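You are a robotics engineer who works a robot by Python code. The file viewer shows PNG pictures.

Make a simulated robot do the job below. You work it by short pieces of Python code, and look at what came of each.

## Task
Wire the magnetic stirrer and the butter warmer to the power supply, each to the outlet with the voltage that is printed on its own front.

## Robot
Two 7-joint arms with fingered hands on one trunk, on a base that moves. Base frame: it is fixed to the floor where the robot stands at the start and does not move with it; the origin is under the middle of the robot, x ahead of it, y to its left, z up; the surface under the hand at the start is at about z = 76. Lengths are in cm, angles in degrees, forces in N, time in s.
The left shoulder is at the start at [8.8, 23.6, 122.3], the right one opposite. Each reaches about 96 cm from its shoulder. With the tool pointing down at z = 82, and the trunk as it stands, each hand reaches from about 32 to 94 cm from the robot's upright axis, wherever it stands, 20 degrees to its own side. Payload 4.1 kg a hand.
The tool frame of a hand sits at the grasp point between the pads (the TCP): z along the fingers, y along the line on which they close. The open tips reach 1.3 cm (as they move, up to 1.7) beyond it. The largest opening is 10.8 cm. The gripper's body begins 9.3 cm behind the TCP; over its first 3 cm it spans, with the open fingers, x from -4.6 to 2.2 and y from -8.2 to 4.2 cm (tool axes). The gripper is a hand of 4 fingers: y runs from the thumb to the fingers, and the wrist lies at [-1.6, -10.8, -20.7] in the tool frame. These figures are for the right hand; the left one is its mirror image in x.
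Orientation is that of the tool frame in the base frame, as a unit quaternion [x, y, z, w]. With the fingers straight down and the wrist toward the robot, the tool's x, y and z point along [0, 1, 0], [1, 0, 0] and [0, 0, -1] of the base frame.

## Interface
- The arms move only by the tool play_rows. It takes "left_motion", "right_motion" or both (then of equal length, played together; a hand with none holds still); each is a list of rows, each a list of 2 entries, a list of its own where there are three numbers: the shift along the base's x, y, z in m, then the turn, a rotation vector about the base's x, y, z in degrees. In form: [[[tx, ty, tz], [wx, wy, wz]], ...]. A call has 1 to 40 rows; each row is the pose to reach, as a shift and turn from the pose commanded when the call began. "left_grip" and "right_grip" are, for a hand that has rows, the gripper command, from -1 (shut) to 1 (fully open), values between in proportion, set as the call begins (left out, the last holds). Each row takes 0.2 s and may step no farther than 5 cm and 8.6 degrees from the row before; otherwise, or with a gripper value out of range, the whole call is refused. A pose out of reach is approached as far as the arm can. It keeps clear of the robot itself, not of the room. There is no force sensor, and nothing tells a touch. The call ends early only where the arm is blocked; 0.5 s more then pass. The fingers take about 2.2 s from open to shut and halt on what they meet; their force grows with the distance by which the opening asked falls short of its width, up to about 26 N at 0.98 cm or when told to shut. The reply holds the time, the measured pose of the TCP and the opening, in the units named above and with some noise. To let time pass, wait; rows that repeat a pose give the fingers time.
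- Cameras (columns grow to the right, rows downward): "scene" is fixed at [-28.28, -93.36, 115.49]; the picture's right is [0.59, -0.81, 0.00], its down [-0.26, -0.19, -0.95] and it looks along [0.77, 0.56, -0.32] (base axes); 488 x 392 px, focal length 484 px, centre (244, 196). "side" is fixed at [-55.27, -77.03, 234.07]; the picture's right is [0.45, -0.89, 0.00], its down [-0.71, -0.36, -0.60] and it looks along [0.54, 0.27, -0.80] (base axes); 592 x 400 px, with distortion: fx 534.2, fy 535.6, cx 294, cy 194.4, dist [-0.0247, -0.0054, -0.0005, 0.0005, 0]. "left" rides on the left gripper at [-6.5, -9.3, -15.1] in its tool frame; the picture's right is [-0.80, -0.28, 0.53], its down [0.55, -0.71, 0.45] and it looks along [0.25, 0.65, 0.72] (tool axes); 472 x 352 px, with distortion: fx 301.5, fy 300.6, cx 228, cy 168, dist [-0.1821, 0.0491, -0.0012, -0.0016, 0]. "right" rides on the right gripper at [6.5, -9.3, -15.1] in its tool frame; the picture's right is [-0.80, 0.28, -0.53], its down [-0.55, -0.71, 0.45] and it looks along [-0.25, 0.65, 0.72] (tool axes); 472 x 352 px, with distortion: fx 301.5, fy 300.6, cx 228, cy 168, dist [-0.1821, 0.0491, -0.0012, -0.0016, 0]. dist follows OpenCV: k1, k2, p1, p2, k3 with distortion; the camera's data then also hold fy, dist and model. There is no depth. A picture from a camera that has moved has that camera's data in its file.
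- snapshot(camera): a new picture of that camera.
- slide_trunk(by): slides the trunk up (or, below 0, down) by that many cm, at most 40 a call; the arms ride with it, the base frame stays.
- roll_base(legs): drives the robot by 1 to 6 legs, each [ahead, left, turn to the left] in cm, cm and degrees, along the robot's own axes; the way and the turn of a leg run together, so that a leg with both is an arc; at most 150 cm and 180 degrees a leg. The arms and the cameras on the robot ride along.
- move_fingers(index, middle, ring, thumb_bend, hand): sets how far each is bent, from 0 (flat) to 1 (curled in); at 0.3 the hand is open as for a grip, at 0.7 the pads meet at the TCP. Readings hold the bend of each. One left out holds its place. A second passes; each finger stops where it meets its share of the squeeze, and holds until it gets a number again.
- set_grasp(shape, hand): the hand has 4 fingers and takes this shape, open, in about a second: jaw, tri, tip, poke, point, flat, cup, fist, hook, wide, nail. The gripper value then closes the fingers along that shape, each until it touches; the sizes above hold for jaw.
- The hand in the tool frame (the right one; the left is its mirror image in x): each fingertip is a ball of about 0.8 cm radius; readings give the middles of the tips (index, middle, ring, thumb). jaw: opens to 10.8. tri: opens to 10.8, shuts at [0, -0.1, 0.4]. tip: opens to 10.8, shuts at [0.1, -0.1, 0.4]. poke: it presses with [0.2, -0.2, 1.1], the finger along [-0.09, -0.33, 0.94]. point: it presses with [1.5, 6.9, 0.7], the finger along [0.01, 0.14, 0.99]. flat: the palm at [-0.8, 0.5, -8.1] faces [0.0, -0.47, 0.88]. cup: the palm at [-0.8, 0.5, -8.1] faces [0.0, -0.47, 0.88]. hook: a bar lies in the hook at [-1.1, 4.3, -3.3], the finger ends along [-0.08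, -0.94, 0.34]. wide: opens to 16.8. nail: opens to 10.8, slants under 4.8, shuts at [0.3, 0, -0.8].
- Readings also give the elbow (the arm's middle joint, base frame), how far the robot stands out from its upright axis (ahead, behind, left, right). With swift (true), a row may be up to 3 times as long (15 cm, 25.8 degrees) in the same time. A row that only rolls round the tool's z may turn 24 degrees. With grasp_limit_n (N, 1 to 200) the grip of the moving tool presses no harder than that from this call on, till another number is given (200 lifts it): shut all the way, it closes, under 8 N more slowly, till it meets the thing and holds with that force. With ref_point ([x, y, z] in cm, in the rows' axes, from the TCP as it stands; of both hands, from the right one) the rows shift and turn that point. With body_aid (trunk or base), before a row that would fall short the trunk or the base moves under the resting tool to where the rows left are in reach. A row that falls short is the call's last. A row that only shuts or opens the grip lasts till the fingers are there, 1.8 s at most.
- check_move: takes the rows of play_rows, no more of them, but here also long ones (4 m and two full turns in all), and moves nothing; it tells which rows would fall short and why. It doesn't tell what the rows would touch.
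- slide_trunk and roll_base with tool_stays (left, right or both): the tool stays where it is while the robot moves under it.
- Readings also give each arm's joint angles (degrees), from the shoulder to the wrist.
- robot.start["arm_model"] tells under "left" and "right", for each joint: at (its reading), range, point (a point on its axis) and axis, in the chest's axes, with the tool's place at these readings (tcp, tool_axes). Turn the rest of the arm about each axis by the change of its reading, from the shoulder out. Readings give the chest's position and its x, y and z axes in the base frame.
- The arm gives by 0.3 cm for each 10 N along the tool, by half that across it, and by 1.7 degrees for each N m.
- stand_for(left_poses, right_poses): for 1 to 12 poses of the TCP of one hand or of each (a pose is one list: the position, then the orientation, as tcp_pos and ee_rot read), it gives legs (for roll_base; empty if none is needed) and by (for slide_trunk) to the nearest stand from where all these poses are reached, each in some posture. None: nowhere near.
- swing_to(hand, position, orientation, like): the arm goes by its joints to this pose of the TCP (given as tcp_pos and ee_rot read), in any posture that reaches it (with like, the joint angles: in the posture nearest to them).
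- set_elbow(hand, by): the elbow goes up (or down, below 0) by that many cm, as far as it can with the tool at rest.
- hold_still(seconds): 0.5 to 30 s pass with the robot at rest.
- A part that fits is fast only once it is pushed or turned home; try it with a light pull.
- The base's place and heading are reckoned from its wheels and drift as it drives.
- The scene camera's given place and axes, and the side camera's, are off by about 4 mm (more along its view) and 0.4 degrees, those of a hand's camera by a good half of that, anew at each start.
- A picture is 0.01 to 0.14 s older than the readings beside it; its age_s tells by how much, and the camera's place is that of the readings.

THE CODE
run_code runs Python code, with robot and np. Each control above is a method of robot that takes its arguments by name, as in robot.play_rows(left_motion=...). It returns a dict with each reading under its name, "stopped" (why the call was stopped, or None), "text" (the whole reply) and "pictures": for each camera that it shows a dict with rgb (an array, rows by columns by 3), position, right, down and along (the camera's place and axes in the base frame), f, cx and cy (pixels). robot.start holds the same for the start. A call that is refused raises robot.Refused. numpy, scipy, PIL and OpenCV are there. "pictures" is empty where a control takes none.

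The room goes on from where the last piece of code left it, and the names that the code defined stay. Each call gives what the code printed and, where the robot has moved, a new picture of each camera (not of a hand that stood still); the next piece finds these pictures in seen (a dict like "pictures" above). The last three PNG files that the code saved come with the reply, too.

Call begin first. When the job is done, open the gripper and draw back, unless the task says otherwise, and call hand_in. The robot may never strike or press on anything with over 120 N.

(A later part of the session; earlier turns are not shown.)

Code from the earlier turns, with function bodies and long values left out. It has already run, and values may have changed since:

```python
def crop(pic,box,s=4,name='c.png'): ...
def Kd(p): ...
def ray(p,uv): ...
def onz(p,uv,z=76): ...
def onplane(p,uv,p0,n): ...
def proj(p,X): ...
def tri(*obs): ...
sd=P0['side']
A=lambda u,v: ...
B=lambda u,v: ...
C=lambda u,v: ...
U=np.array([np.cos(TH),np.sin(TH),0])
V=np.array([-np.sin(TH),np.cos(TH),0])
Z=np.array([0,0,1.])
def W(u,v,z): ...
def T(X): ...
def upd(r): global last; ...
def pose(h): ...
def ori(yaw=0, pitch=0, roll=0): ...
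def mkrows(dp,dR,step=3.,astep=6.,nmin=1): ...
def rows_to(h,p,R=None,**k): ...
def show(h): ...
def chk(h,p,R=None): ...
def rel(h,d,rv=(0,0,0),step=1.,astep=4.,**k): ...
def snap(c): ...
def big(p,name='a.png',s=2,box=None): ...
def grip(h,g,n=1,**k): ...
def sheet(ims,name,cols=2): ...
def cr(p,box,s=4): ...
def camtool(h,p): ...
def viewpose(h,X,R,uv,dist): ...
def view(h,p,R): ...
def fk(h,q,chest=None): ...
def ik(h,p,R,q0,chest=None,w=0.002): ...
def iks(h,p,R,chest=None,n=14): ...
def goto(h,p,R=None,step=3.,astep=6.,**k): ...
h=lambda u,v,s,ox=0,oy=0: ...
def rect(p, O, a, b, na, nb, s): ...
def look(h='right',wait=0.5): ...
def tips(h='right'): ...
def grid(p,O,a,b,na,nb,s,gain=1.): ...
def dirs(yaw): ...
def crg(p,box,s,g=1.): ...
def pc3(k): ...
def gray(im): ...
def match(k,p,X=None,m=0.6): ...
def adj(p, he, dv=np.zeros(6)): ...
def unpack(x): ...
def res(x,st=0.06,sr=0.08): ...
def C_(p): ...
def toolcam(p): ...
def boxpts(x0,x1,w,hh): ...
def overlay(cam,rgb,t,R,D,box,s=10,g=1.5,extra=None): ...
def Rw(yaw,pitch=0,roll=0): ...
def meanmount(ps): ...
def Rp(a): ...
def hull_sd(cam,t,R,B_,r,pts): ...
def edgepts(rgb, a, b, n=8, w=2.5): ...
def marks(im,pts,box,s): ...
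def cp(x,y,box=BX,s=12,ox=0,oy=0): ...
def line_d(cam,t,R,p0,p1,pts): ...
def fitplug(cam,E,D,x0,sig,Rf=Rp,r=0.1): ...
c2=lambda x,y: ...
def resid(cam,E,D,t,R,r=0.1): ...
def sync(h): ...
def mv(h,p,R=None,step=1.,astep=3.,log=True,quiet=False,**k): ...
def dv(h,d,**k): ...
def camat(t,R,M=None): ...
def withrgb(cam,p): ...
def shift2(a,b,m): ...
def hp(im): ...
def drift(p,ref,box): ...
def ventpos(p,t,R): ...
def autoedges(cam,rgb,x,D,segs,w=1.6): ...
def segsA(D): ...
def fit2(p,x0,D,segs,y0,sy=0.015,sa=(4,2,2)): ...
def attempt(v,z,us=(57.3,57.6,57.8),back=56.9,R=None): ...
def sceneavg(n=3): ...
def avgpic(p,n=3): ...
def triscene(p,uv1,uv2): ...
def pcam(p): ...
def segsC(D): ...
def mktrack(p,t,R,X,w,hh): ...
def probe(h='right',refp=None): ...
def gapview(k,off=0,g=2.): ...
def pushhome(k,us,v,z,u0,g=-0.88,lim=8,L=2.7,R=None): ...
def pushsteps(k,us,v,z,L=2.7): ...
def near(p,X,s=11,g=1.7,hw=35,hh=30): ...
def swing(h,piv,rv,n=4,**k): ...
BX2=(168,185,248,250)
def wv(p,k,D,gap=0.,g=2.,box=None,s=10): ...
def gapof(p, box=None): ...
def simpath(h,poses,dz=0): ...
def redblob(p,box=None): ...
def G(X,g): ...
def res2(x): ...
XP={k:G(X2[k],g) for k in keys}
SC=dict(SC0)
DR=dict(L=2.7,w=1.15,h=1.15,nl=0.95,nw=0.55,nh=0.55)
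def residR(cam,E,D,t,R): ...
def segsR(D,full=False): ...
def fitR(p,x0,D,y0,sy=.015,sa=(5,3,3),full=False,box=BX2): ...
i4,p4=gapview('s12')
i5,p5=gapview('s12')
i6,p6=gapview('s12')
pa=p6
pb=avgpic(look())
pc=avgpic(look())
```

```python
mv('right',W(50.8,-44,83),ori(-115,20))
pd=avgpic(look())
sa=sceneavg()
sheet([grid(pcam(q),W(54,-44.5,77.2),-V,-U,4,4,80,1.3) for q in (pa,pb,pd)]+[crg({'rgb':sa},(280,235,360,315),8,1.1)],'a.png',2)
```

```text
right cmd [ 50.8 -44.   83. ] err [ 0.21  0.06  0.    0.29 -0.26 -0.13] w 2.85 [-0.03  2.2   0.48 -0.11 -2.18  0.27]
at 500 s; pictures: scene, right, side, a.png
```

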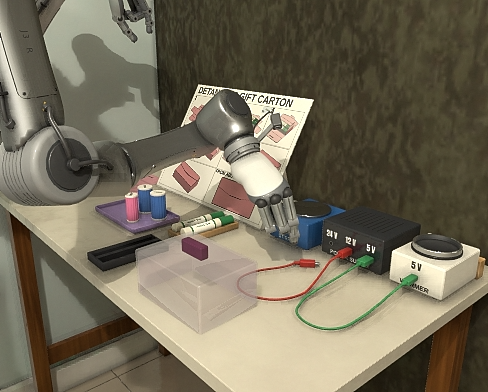

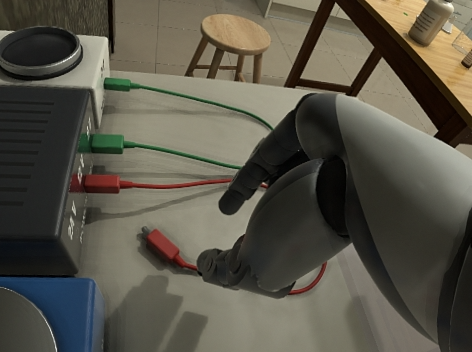

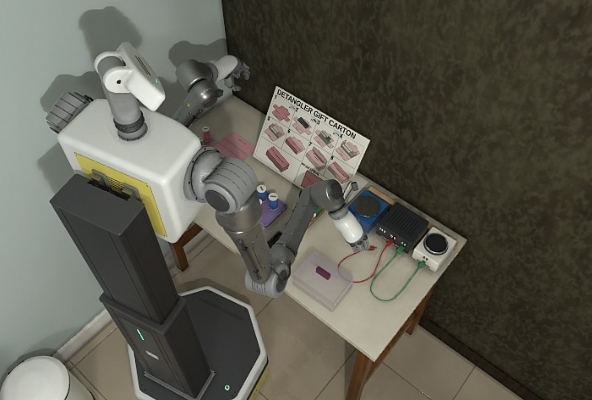

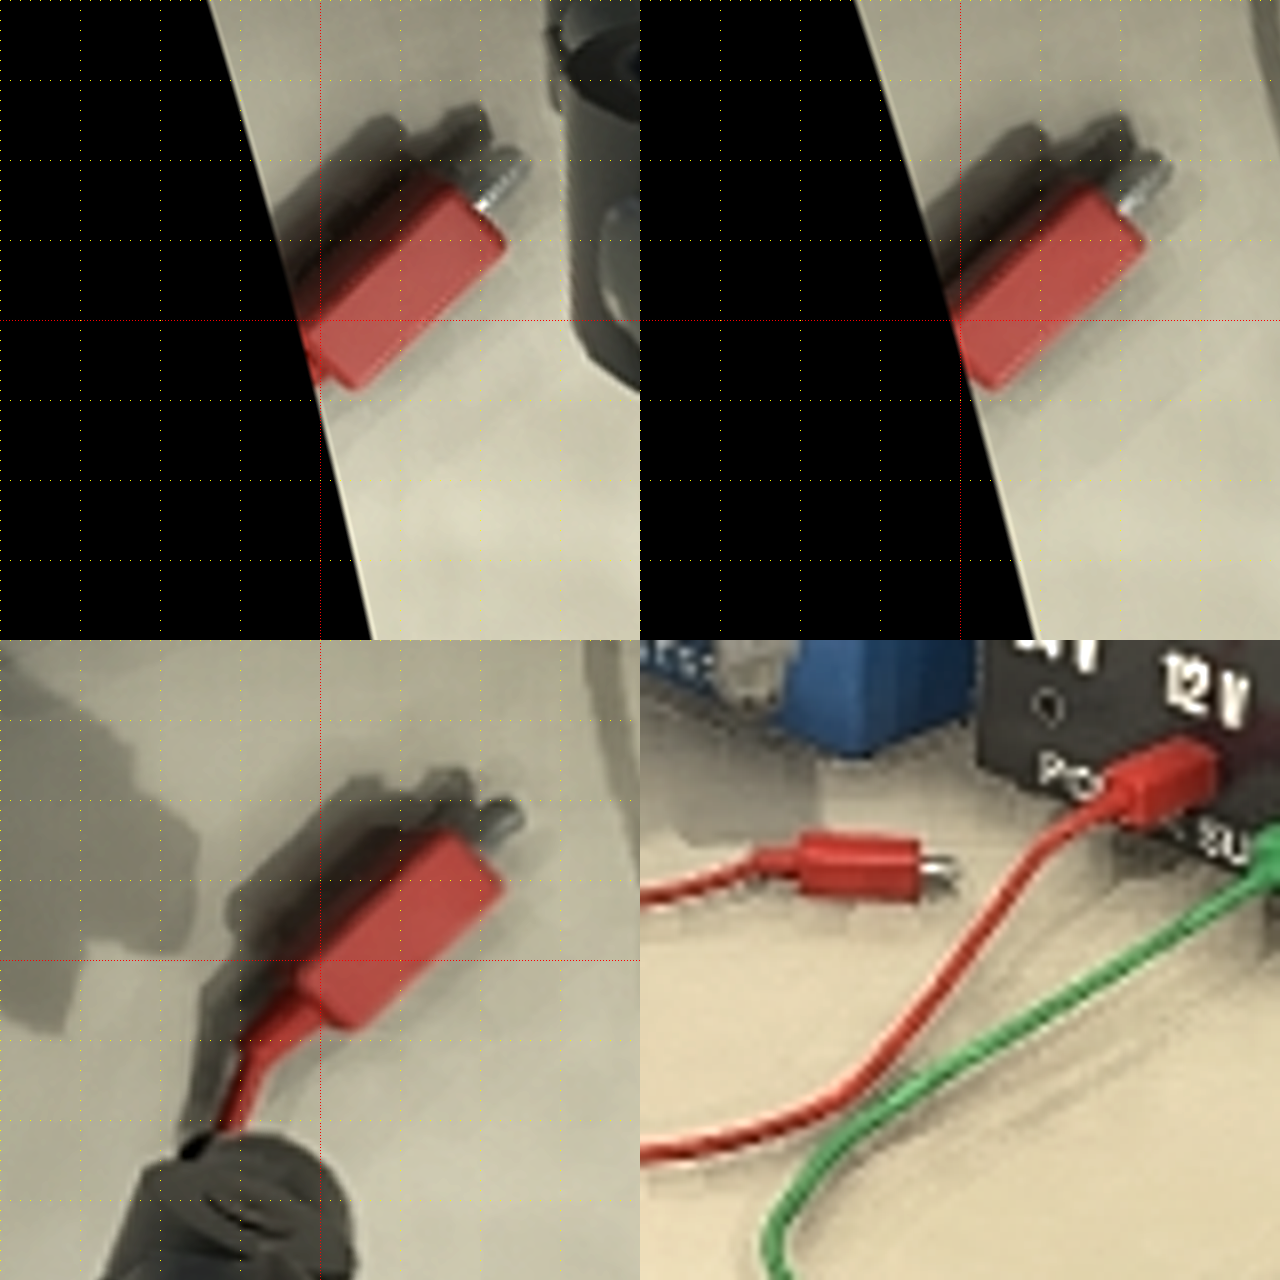

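```python
show('right')
sh=W(55.29,-46.48,77.2);f,l=dirs(-46)
G=sh-1.75*f
print(T(G))
print(chk('right',G+Z*3,ori(-136,20)))
print(chk('right',W(55.6,-36.58,79.58),ori(-92,21)))
print([j['range'] for j in robot.start['arm_model']['right']['joints']] if 'joints' in robot.start['arm_model']['right'] else robot.start['arm_model']['right'])
```

```text
right T [ 51.01 -43.95  82.99] base [ 39.82 -54.3   82.99] w 2.85 j [-4.2, 12.2, -3.1, 97.8, -28.2, -103.6, 132.9] elbow [ 14.6  -34.78  99.06] t 500.5
[ 54.07 -45.22  77.2 ]
every row is in reach
right fingertips at the last pose, as now bent (base frame): [[40.5, -57.4, 79.8], [41.3, -53.7, 84.6], [40.6, -51.9, 84.9], [44.2, -55.0, 79.9]]
None
every row is in reach
right fingertips at the last pose, as now bent (base frame): [[45.4, -50.3, 79.2], [43.2, -47.0, 84.0], [41.5, -46.2, 84.2], [46.4, -46.0, 79.3]]
None
{'at': [4.44, 139.07, -23.51, 133.7, 81.32, -17.49, 56.35], 'range': [[-66.0, 170.0], [-23.0, 147.0], [-147.0, 147.0], [2.0, 144.0], [-164.0, 164.0], [-115.0, 115.0], [-172.0, 172.0]], 'point': [[6.58, -16.39, 0.08], [6.75, -23.74, 0.1], [6.25, -31.26, 8.76], [8.05, -49.69, 28.4], [17.51, -49.16, 22.76], [37.77, -47.16, 11.28], [41.11, -47.17, 6.91]], 'axis': [[-0.001, -0.9549, 0.2969], [-0.9967, -0.023, -0.0774], [-0.0435, -0.6545, 0.7548], [0.3352, 0.7021, 0.6282], [0.7105, 0.2495, -0.658], [0.6622, -0.5533, 0.5053], [0.6061, -0.001, -0.7954]], 'slides': [False, False, False, False, False, False, False], 'tcp': [48.71, -45.57, -9.36], 'tool_axes': [[-0.0003, 1.0, -0.0014], [1.0, 0.0003, 0.0054], [0.0054, -0.0014, -1.0]]}
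at 500 s; pictures: scene, side
```

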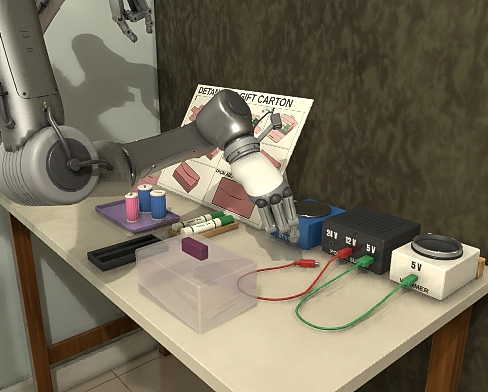

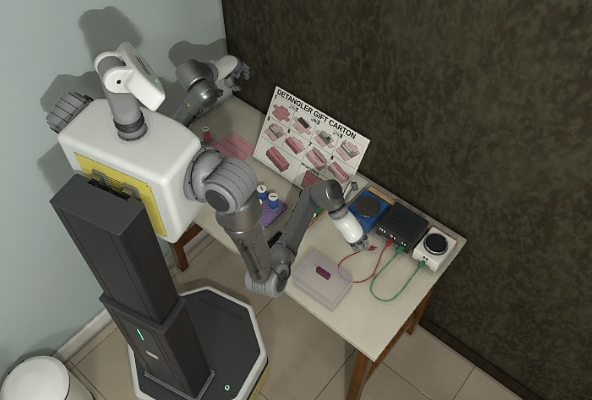

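```python
try:
    print(T(tri([SC,sd],[(314,99),(369,141)])[0]))
except Exception as e: print(e)
simpath('right',[(G+Z*5,ori(-125,20)),(G+Z*3,ori(-136,20)),(G,ori(-136,20)),(G+Z*3,ori(-110,20)),(W(53,-36.6,79.6),ori(-92,21)),(W(56.8,-36.6,79.6),ori(-92,21))])
sheet([crg({'rgb':seen['side']['rgb']},(300,110,460,270),6,1.3),crg({'rgb':sa},(200,80,380,260),5,1.1)],'a.png')
```

```text
float() argument must be a string or a real number, not 'dict'
[ 54.07 -45.22  82.2 ] [   4.   11.    2.   86.  -28. -105.  138.] err 0.0 margin 10 [ 20. -33. 100.  53. -31. 101.]
[ 54.07 -45.22  80.2 ] [   9.    8.    7.   78.  -29. -107.  146.] err 0.0 margin 8 [ 22. -30. 100.  56. -32.  99.]
[ 54.07 -45.22  77.2 ] [   9.    8.    8.   72.  -30. -102.  148.] err 0.0 margin 13 [ 23. -30. 100.  56. -32.  96.]
[ 54.07 -45.22  80.2 ] [ -1.  12.  -0.  89. -29. -94. 129.] err 0.0 margin 21 [ 16. -34.  99.  50. -32.  99.]
[ 53.  -36.6  79.6] [ -7.  11. -11.  95. -33. -87. 125.] err 0.0 margin 28 [ 12. -34.  99.  44. -25.  98.]
[ 56.8 -36.6  79.6] [ -2.  11. -10.  90. -31. -87. 124.] err 0.0 margin 28 [ 16. -33.  99.  48. -25.  98.]
at 500 s; pictures: a.png
```

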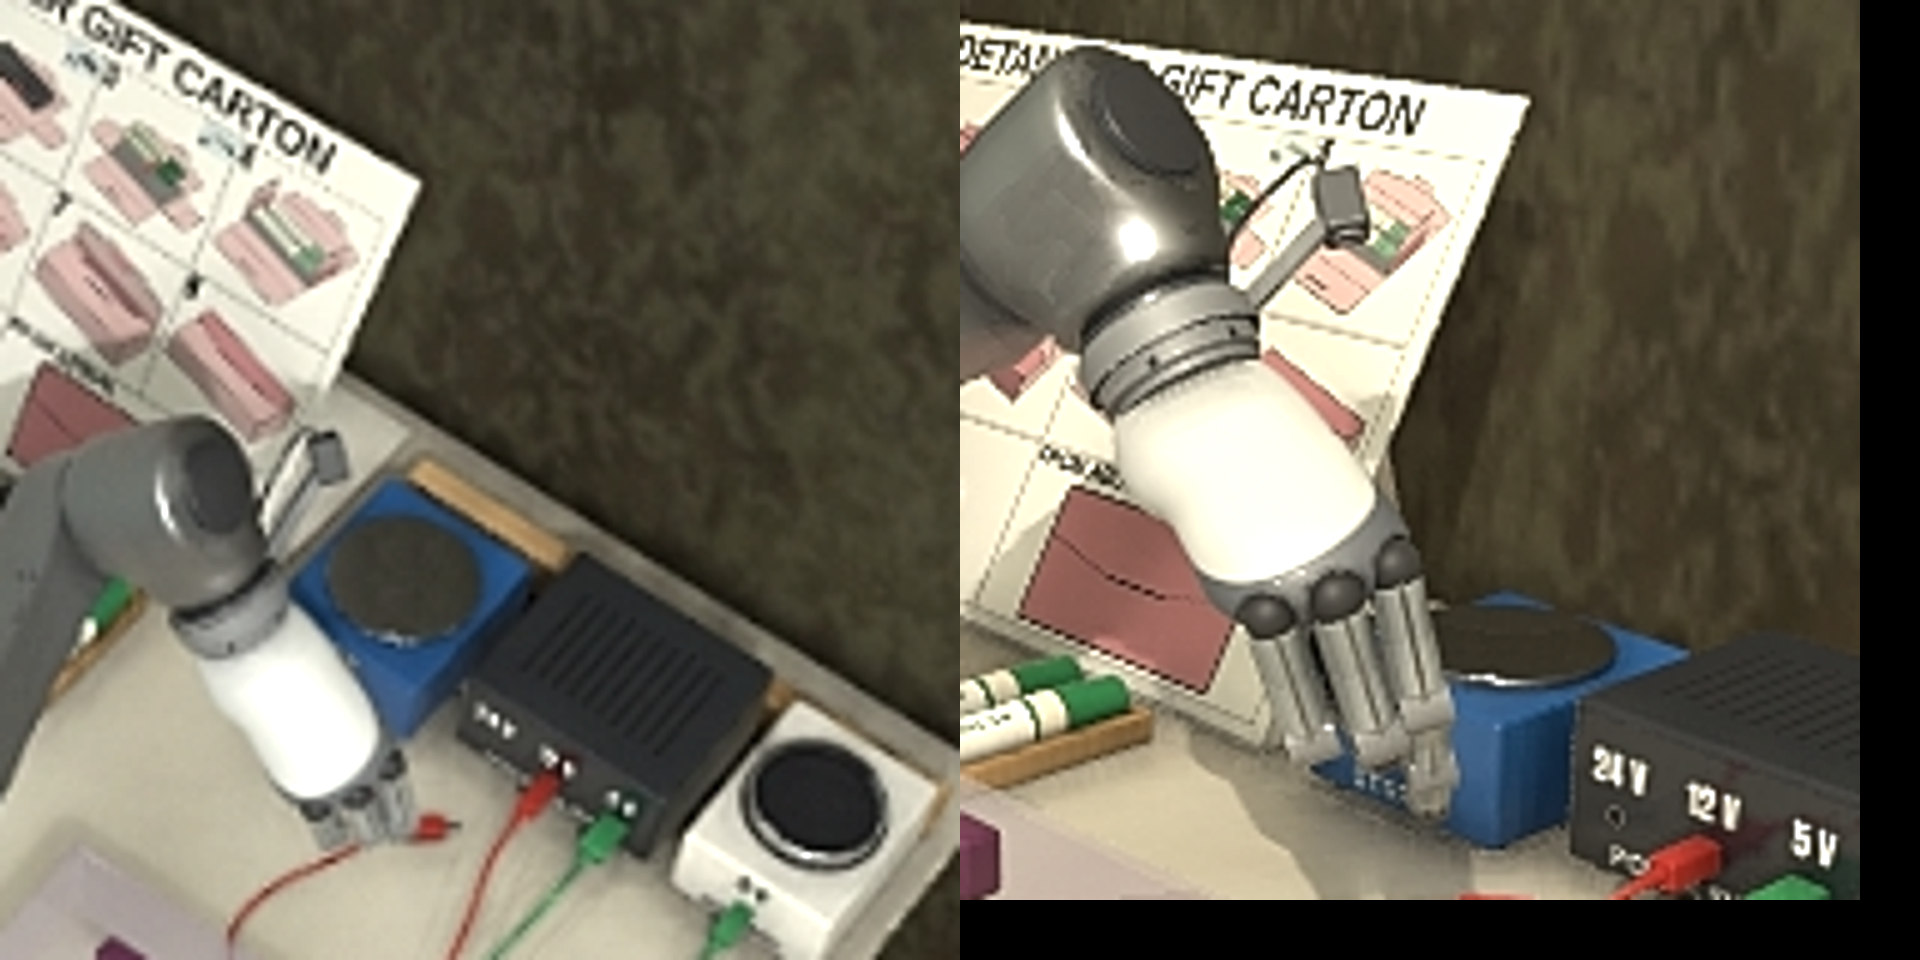

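```python
X,e=tri((SC,(313.5,99)),(sd,(369.8,140)));print('top right',T(X),e)
print('bottom right',T(onz(SC,(262,230),76.05)))
for p_,R_ in ((G,ori(-136,20)),(G+Z*4,ori(-136,20)),(W(57.2,-36.6,79.6),ori(-92,21))):
    print('cam',T(p_+R_.apply([6.5,-9.3,-15.1])),'wrist',T(p_+R_.apply([-1.6,-10.8,-20.7])))
```

```text
top right [ 73.53 -28.53 102.59] [0.01, 0.01]
bottom right [ 59.57 -28.11  76.05]
cam [ 61.42 -39.44  93.61] wrist [ 55.88 -31.54  96.1 ]
cam [ 61.42 -39.44  97.61] wrist [ 55.88 -31.54 100.1 ]
cam [ 58.18 -27.33  96.03] wrist [ 48.67 -25.5   98.35]
at 500 s; pictures: none, as the robot has not moved
```

```python
Rg=ori(-136,20)
mv('right',G+Z*5.5-0.15*l*0,Rg)
mv('right',G+Z*2.6,Rg)
pe=avgpic(look())
print(tips())
sa=sceneavg()
sheet([crg(pe,(100,120,340,340),4,1.4),grid(pcam(pe),G,-l,-f,4,4,100,1.4),crg({'rgb':sa},(265,200,365,290),9,1.1),crg(snap('side'),(335,200,415,270),11,1.3)],'a.png',2)
```

```text
right cmd [ 54.07 -45.22  82.7 ] err [ 0.14  0.09 -0.11  0.2  -0.07 -0.24] w 2.85 [-0.03  2.2   0.48 -0.11 -2.18  0.27]
right cmd [ 54.07 -45.22  79.8 ] err [ 0.23  0.19  0.    0.09 -0.03 -0.26] w 2.85 [-0.03  2.2   0.48 -0.11 -2.18  0.27]
[[ 52.81 -46.64  79.35]
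 [ 52.73 -42.83  84.3 ]
 [ 51.62 -41.2   84.58]
 [ 55.86 -43.5   79.55]]
at 504 s; pictures: scene, right, side, a.png
```

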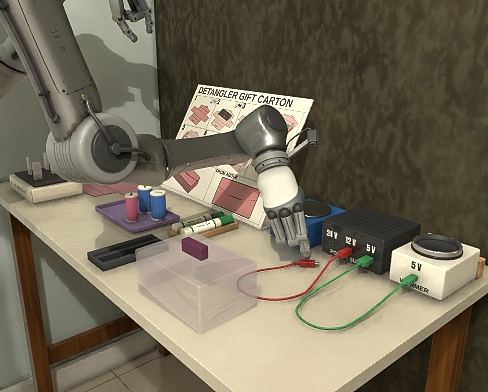

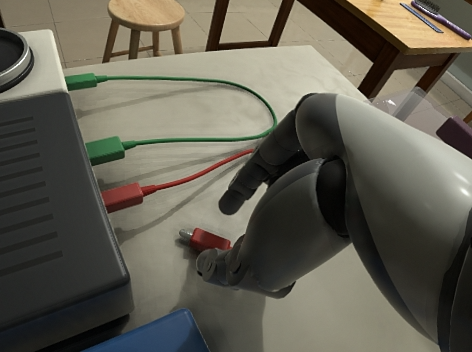

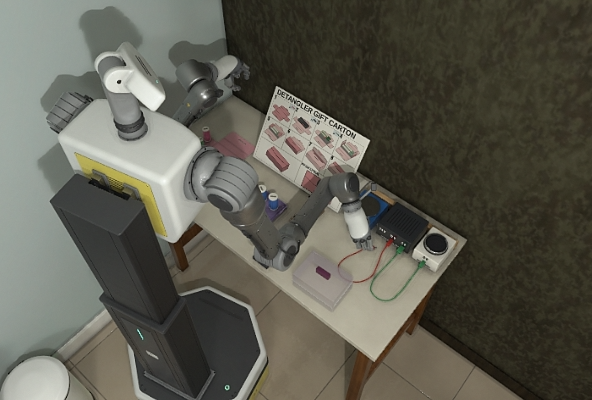

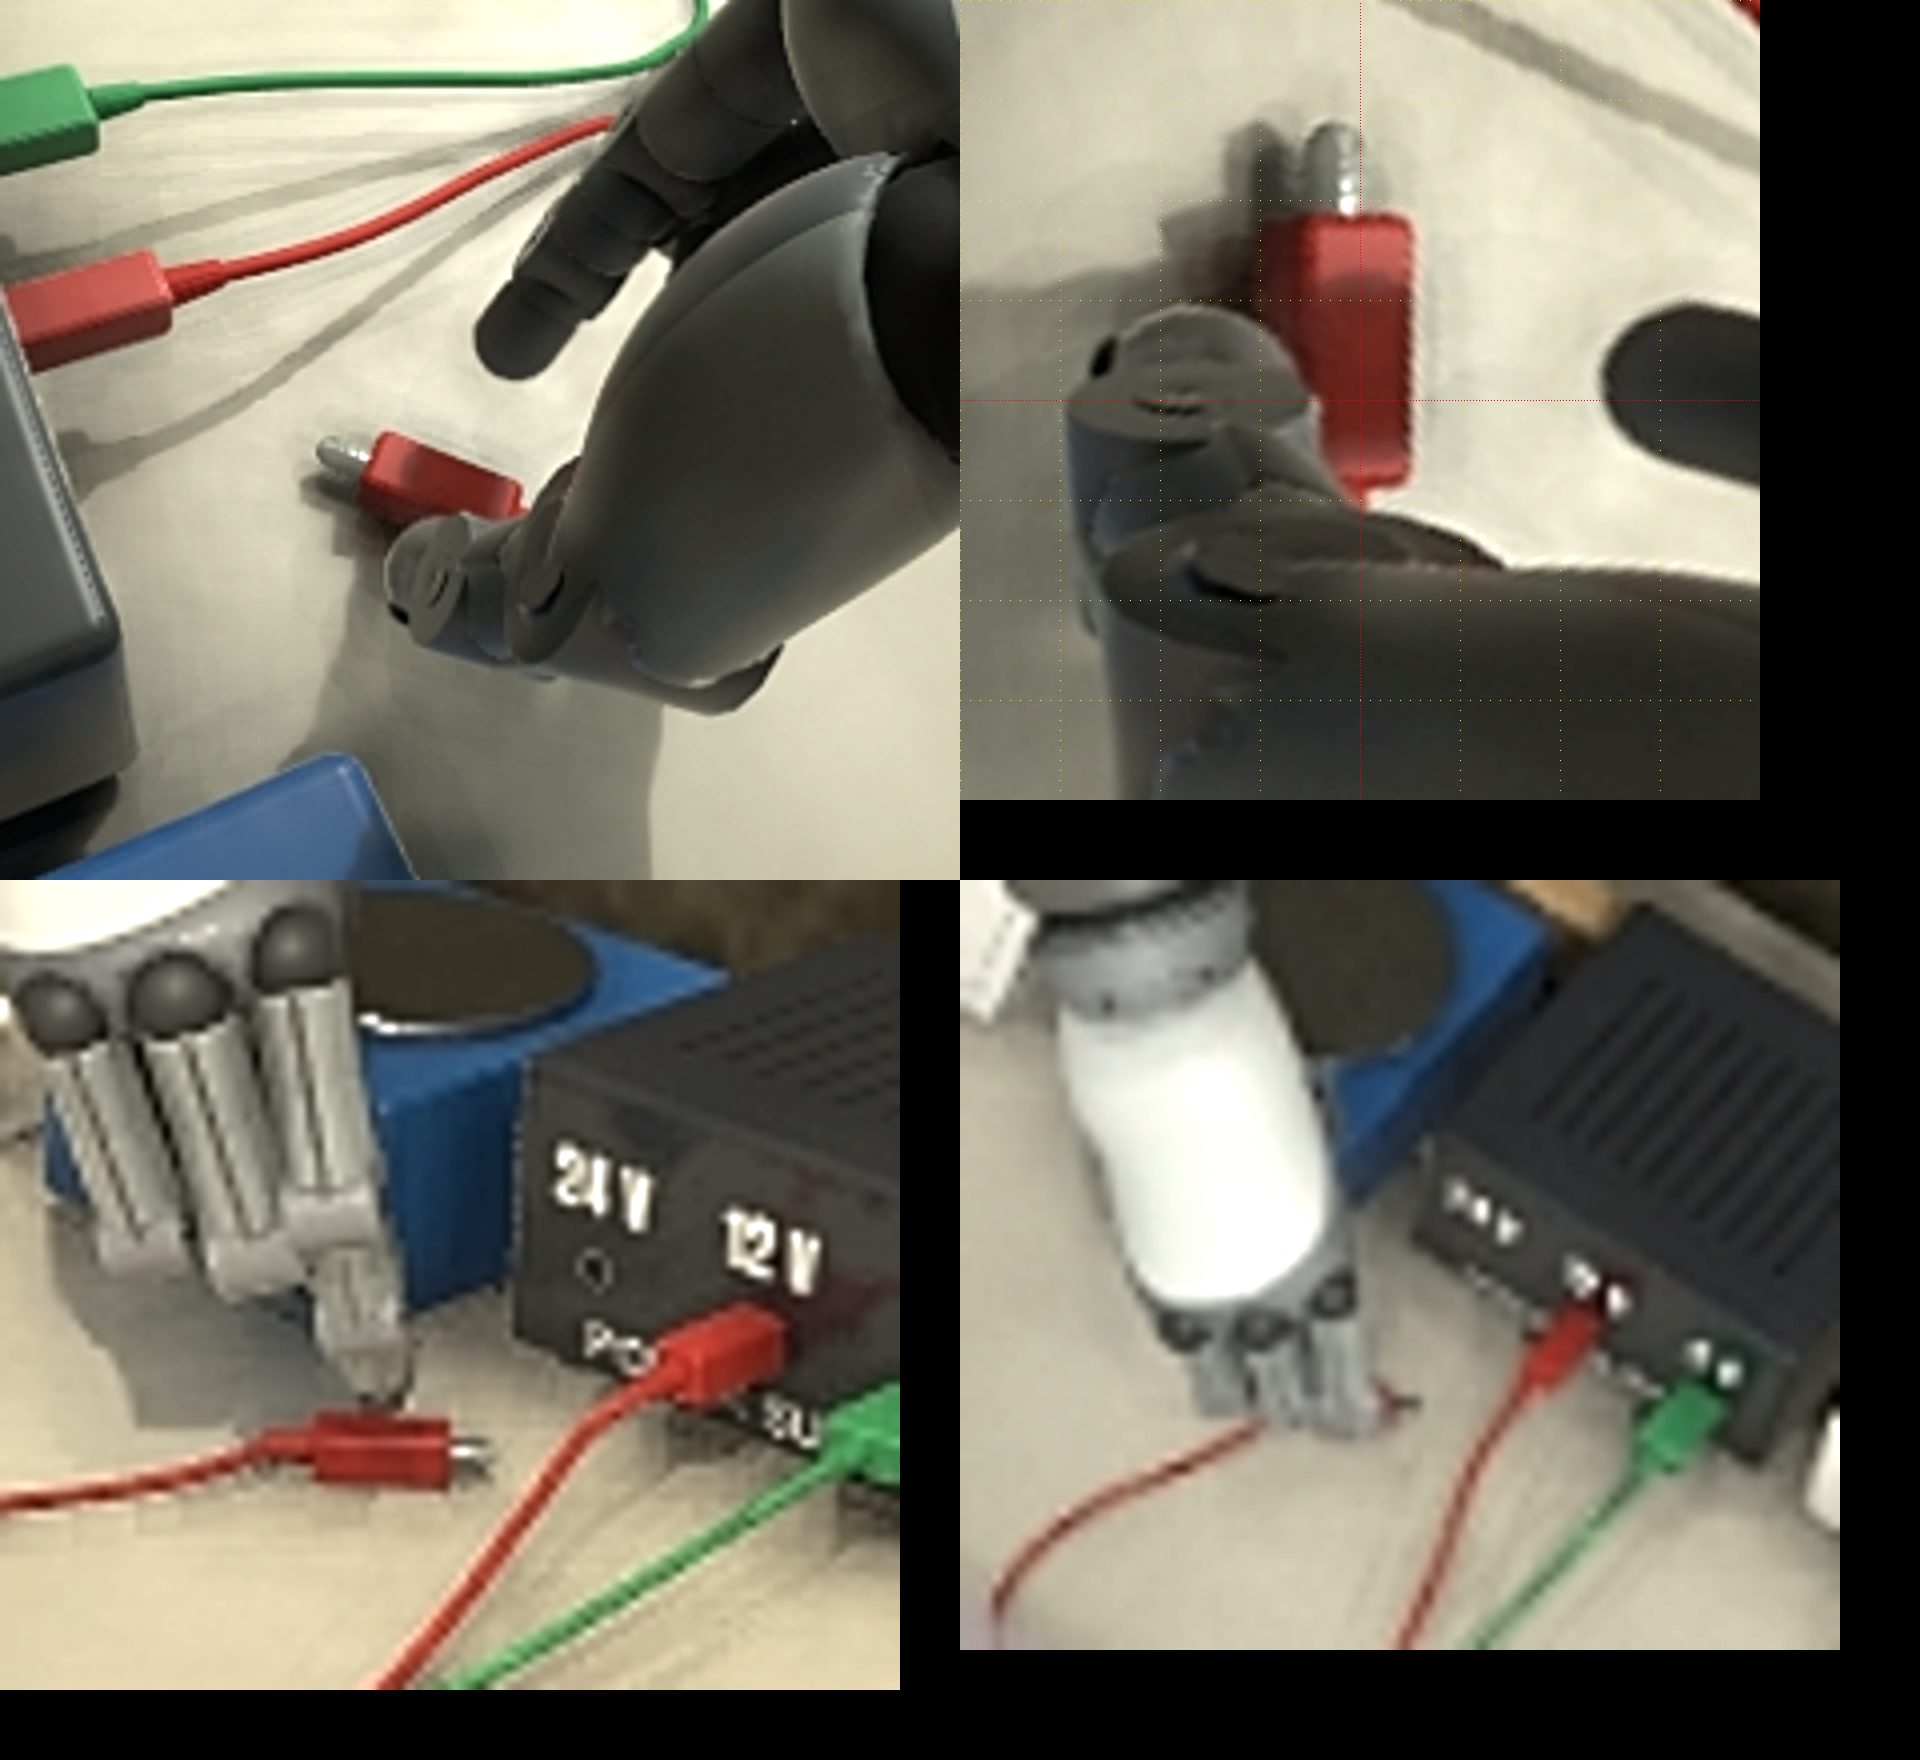

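```python
G2=G-0.3*l
mv('right',G2+Z*1.0,step=.6)
mv('right',G2+Z*0.02,step=.4)
print(tips())
pf=avgpic(look())
grip('right',-1,3,grasp_limit_n=6)
print(tips())
pg=avgpic(look())
sheet([crg(pf,(160,175,260,275),8,1.6),crg(pg,(160,175,260,275),8,1.6),crg({'rgb':sceneavg()},(280,225,350,295),11,1.1)],'a.png',2)
```

```text
right cmd [ 53.86 -45.43  78.2 ] err [ 0.19  0.04  0.03  0.28 -0.21 -0.21] w 2.85 [-0.03  2.2   0.48 -0.11 -2.18  0.27]
right cmd [ 53.86 -45.43  77.22] err [ 0.1   0.14  0.17  0.23 -0.31 -0.11] w 2.86 [-0.03  2.2   0.48 -0.11 -2.18  0.27]
[[ 52.47 -46.91  76.91]
 [ 52.38 -43.09  81.85]
 [ 51.27 -41.46  82.13]
 [ 55.53 -43.77  77.11]]
right w 1.36 [[0.14, 1.16, 0.37], [-0.99, -0.42, -5.11], [-2.72, -0.75, -6.03], [-0.06, -1.85, 0.3]] [0.66, 0.93, 0.95, 0.63]
[[ 53.27 -46.29  77.03]
 [ 52.34 -43.11  81.81]
 [ 51.23 -41.48  82.08]
 [ 55.29 -44.05  77.05]]
at 508 s; pictures: scene, right, side, a.png
```

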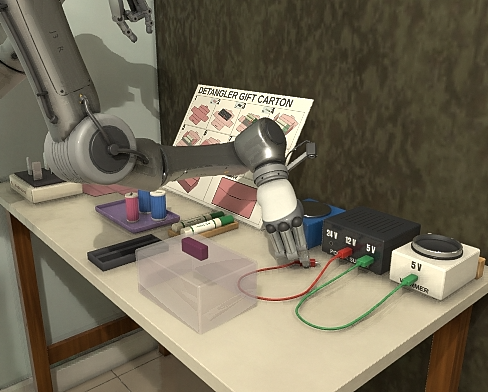

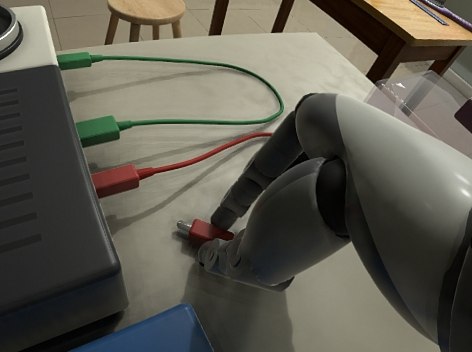

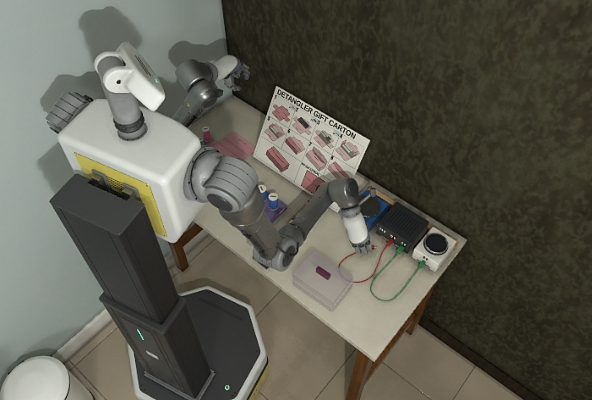

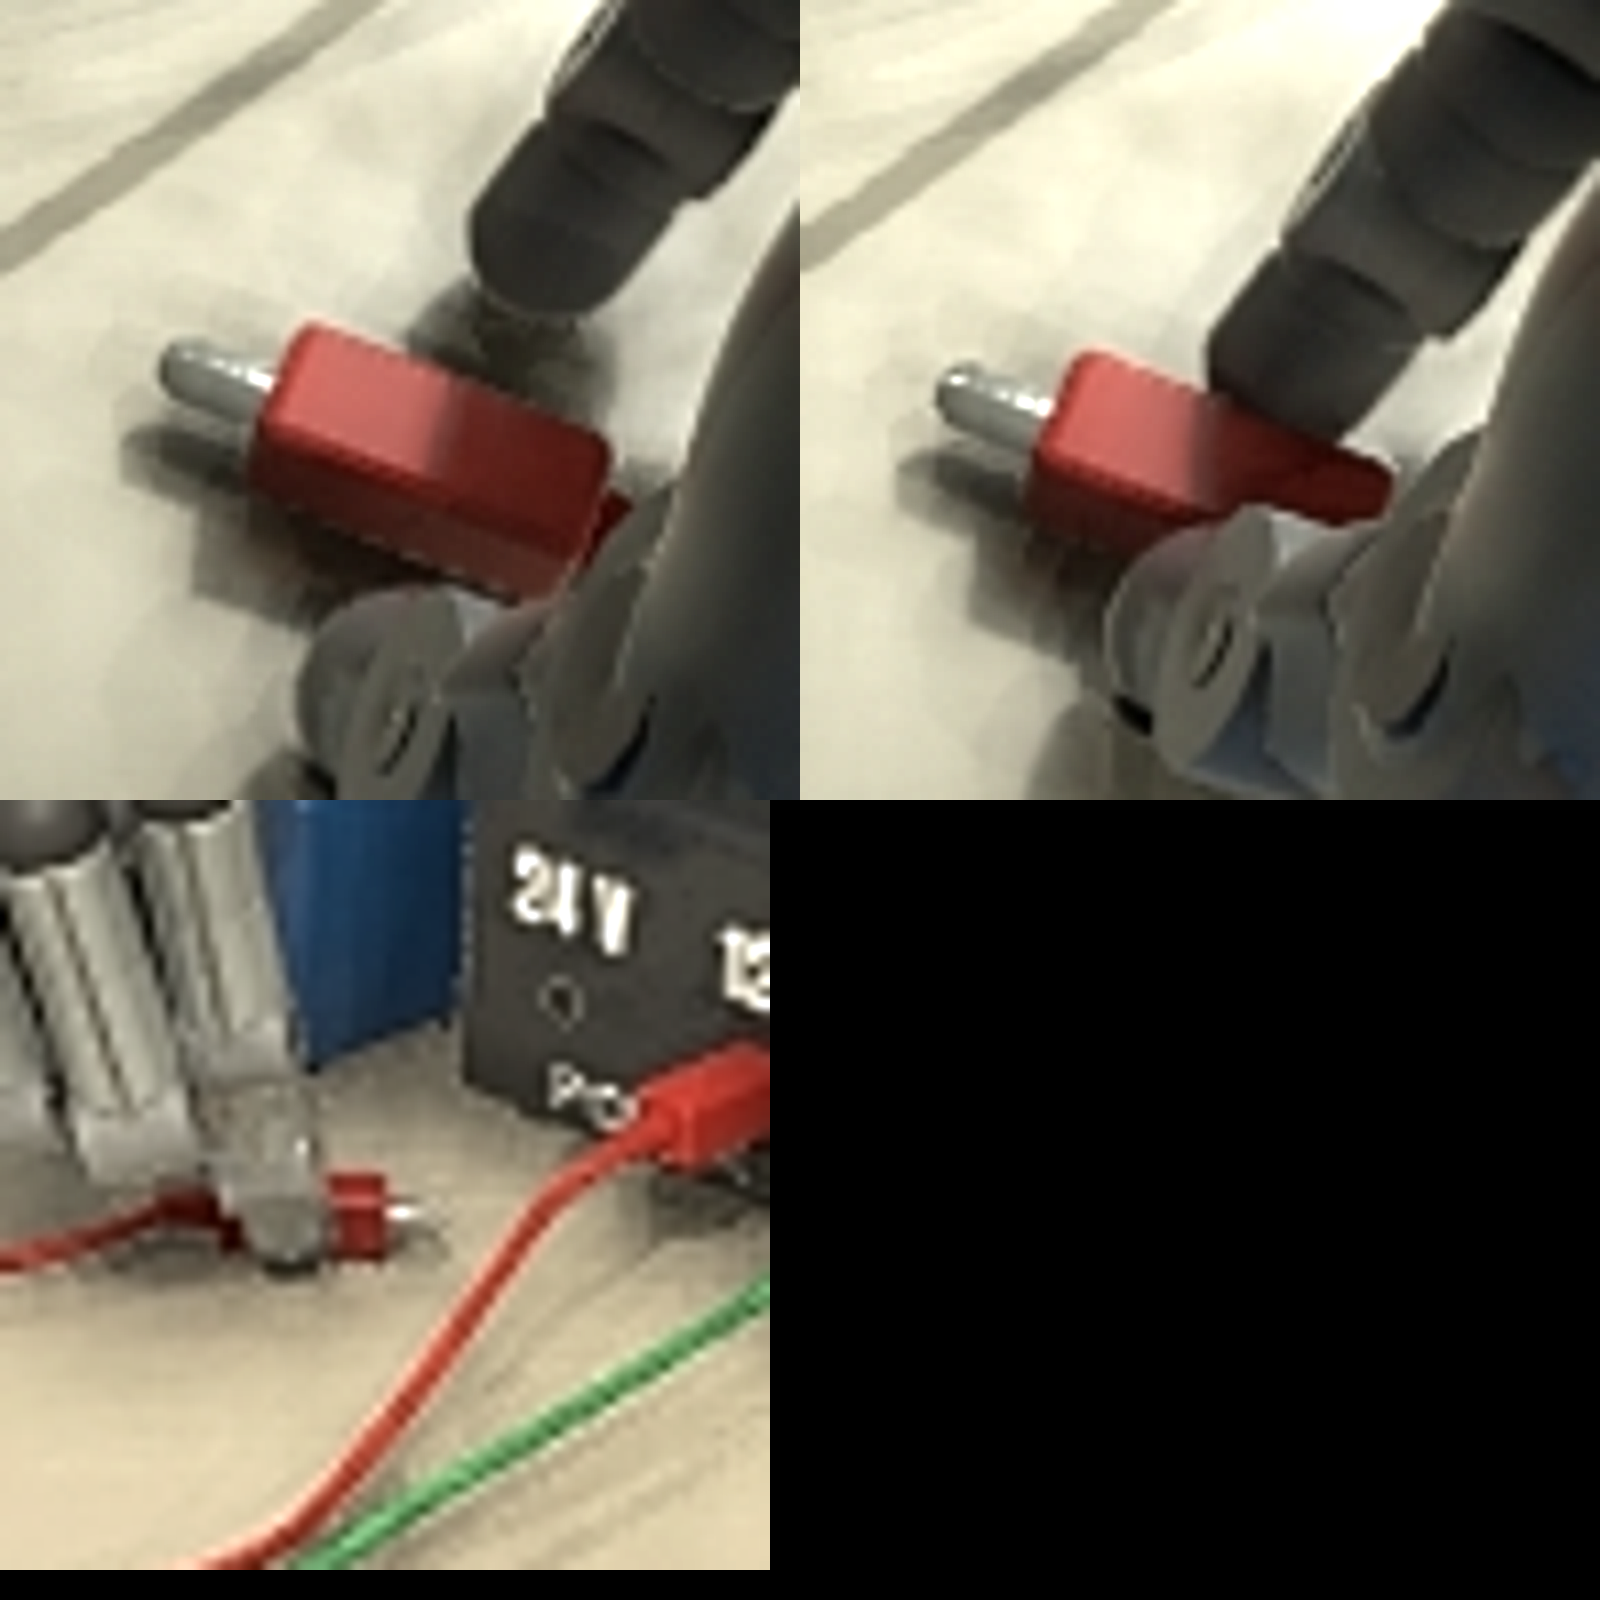

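```python
grip('right',-1,3,grasp_limit_n=16)
dv('right',(0,0,1.0),step=.5)
dv('right',(-0.5,0.5,1.5),step=.8)
ph=avgpic(look())
y0=ph['tips'][[0,3],1].mean()
x,tip,im=fitR(ph,np.array([1.56,-0.3,1.45,2,-21,0]),DR,y0)
sheet([im,crg(ph,BX2,11,1.7),crg({'rgb':sceneavg()},(275,220,345,290),11,1.1)],'a.png',2)
```

```text
right w 0.43 [[0.34, 0.75, 0.57], [-0.95, -0.26, -6.3], [-2.72, -0.48, -7.11], [-0.07, -1.5, 0.34]] [0.7, 1.0, 1.0, 0.65]
right cmd [ 53.86 -45.43  78.22] err [ 0.04  0.04  0.04  0.18 -0.06 -0.14] w 0.49 [ 0.13  0.78  0.57 -0.07 -1.5   0.34]
right cmd [ 53.36 -44.93  79.72] err [ 0.09  0.01  0.05  0.19 -0.04 -0.09] w 0.49 [ 0.13  0.78  0.57 -0.07 -1.5   0.34]
plug [  1.54  -0.38   1.49   0.53 -22.19   0.54] +- [0.02 0.02 0.04 0.61 0.99 1.13] tip [ 2.42 -0.39  1.85] rms 0.9560324568598788
at 511 s; pictures: scene, right, side, a.png
```

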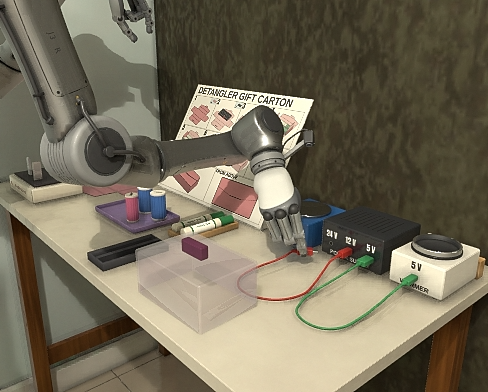

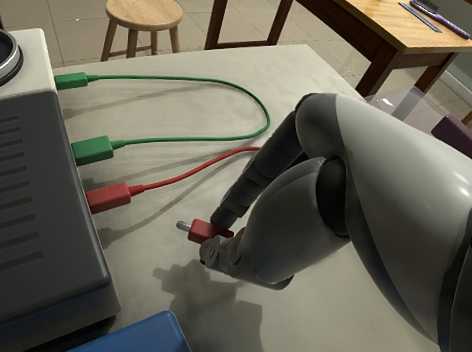

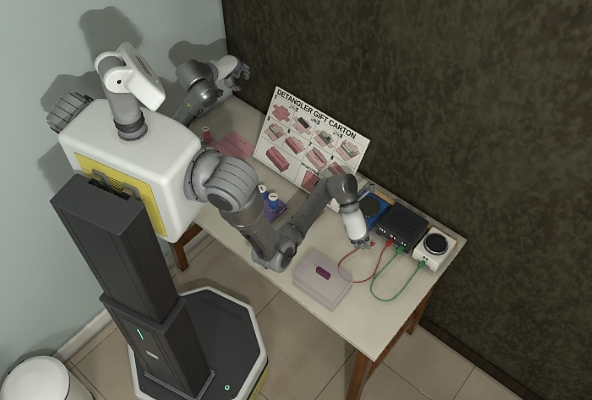

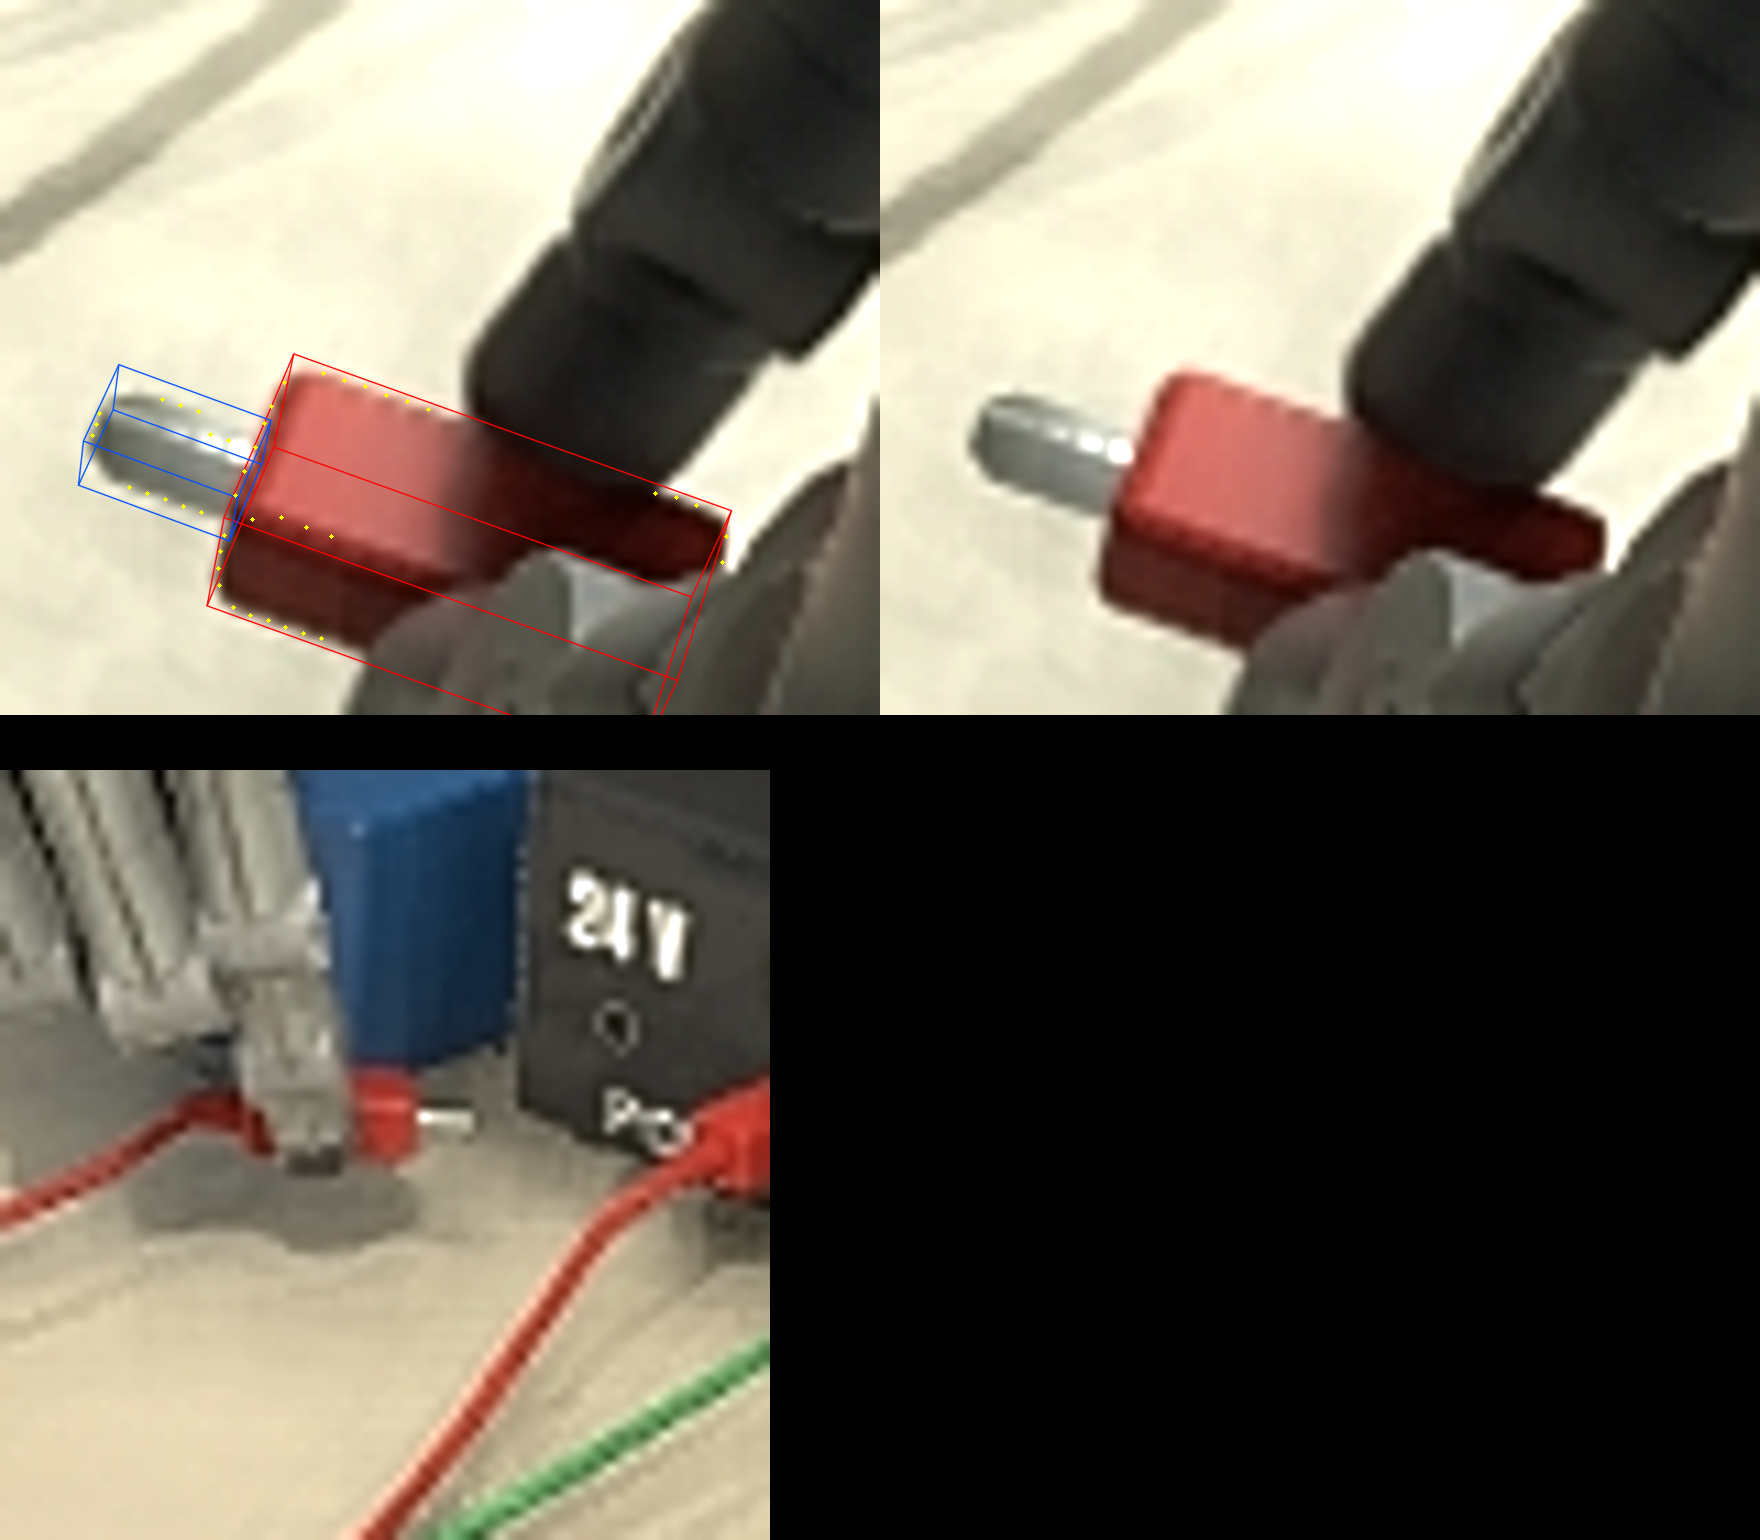

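```python
mv('right',W(53.2,-41,79.8),ori(-112,20.5),step=.8,astep=3)
mv('right',W(53.8,-36.7,79.6),ori(-90.5,21),step=.8,astep=3)
pi_=avgpic(look())
y0=pi_['tips'][[0,3],1].mean()
x,tip,im=fitR(pi_,x,DR,y0)
p_,R_=pi_['tcp'];print('tip',T(p_+R_.apply(tip)),'axis',T(R_.apply(Rp(x[3:]).apply([1,0,0]))),'sock',T(XP['sst']))
cam=pcam(pi_)
sheet([im,grid(cam,XP['sst'],-V,-Z,3,3,130,1.6),crg({'rgb':sceneavg()},(255,205,325,275),11,1.1),crg(pi_,(90,150,260,300),5,1.5)],'a.png',2)
```

```text
right cmd [ 53.2 -41.   79.8] err [-0.12  0.04  0.09  0.2  -0.17 -0.2 ] w 0.49 [ 0.13  0.78  0.57 -0.07 -1.5   0.34]
right cmd [ 53.8 -36.7  79.6] err [0.07 0.1  0.03 0.11 0.13 0.21] w 0.61 [ 0.13  0.78  0.57  0.   -1.66  0.35]
plug [  1.58  -0.45   1.38   1.53 -21.45  -3.7 ] +- [0.01 0.02 0.04 0.55 0.86 0.91] tip [ 2.46 -0.47  1.73] rms 0.5749650862895177
tip [ 56.8  -36.15  78.91] axis [ 1.    0.02 -0.01] sock [ 58.61 -36.34  78.73]
at 516 s; pictures: scene, right, side, a.png
```

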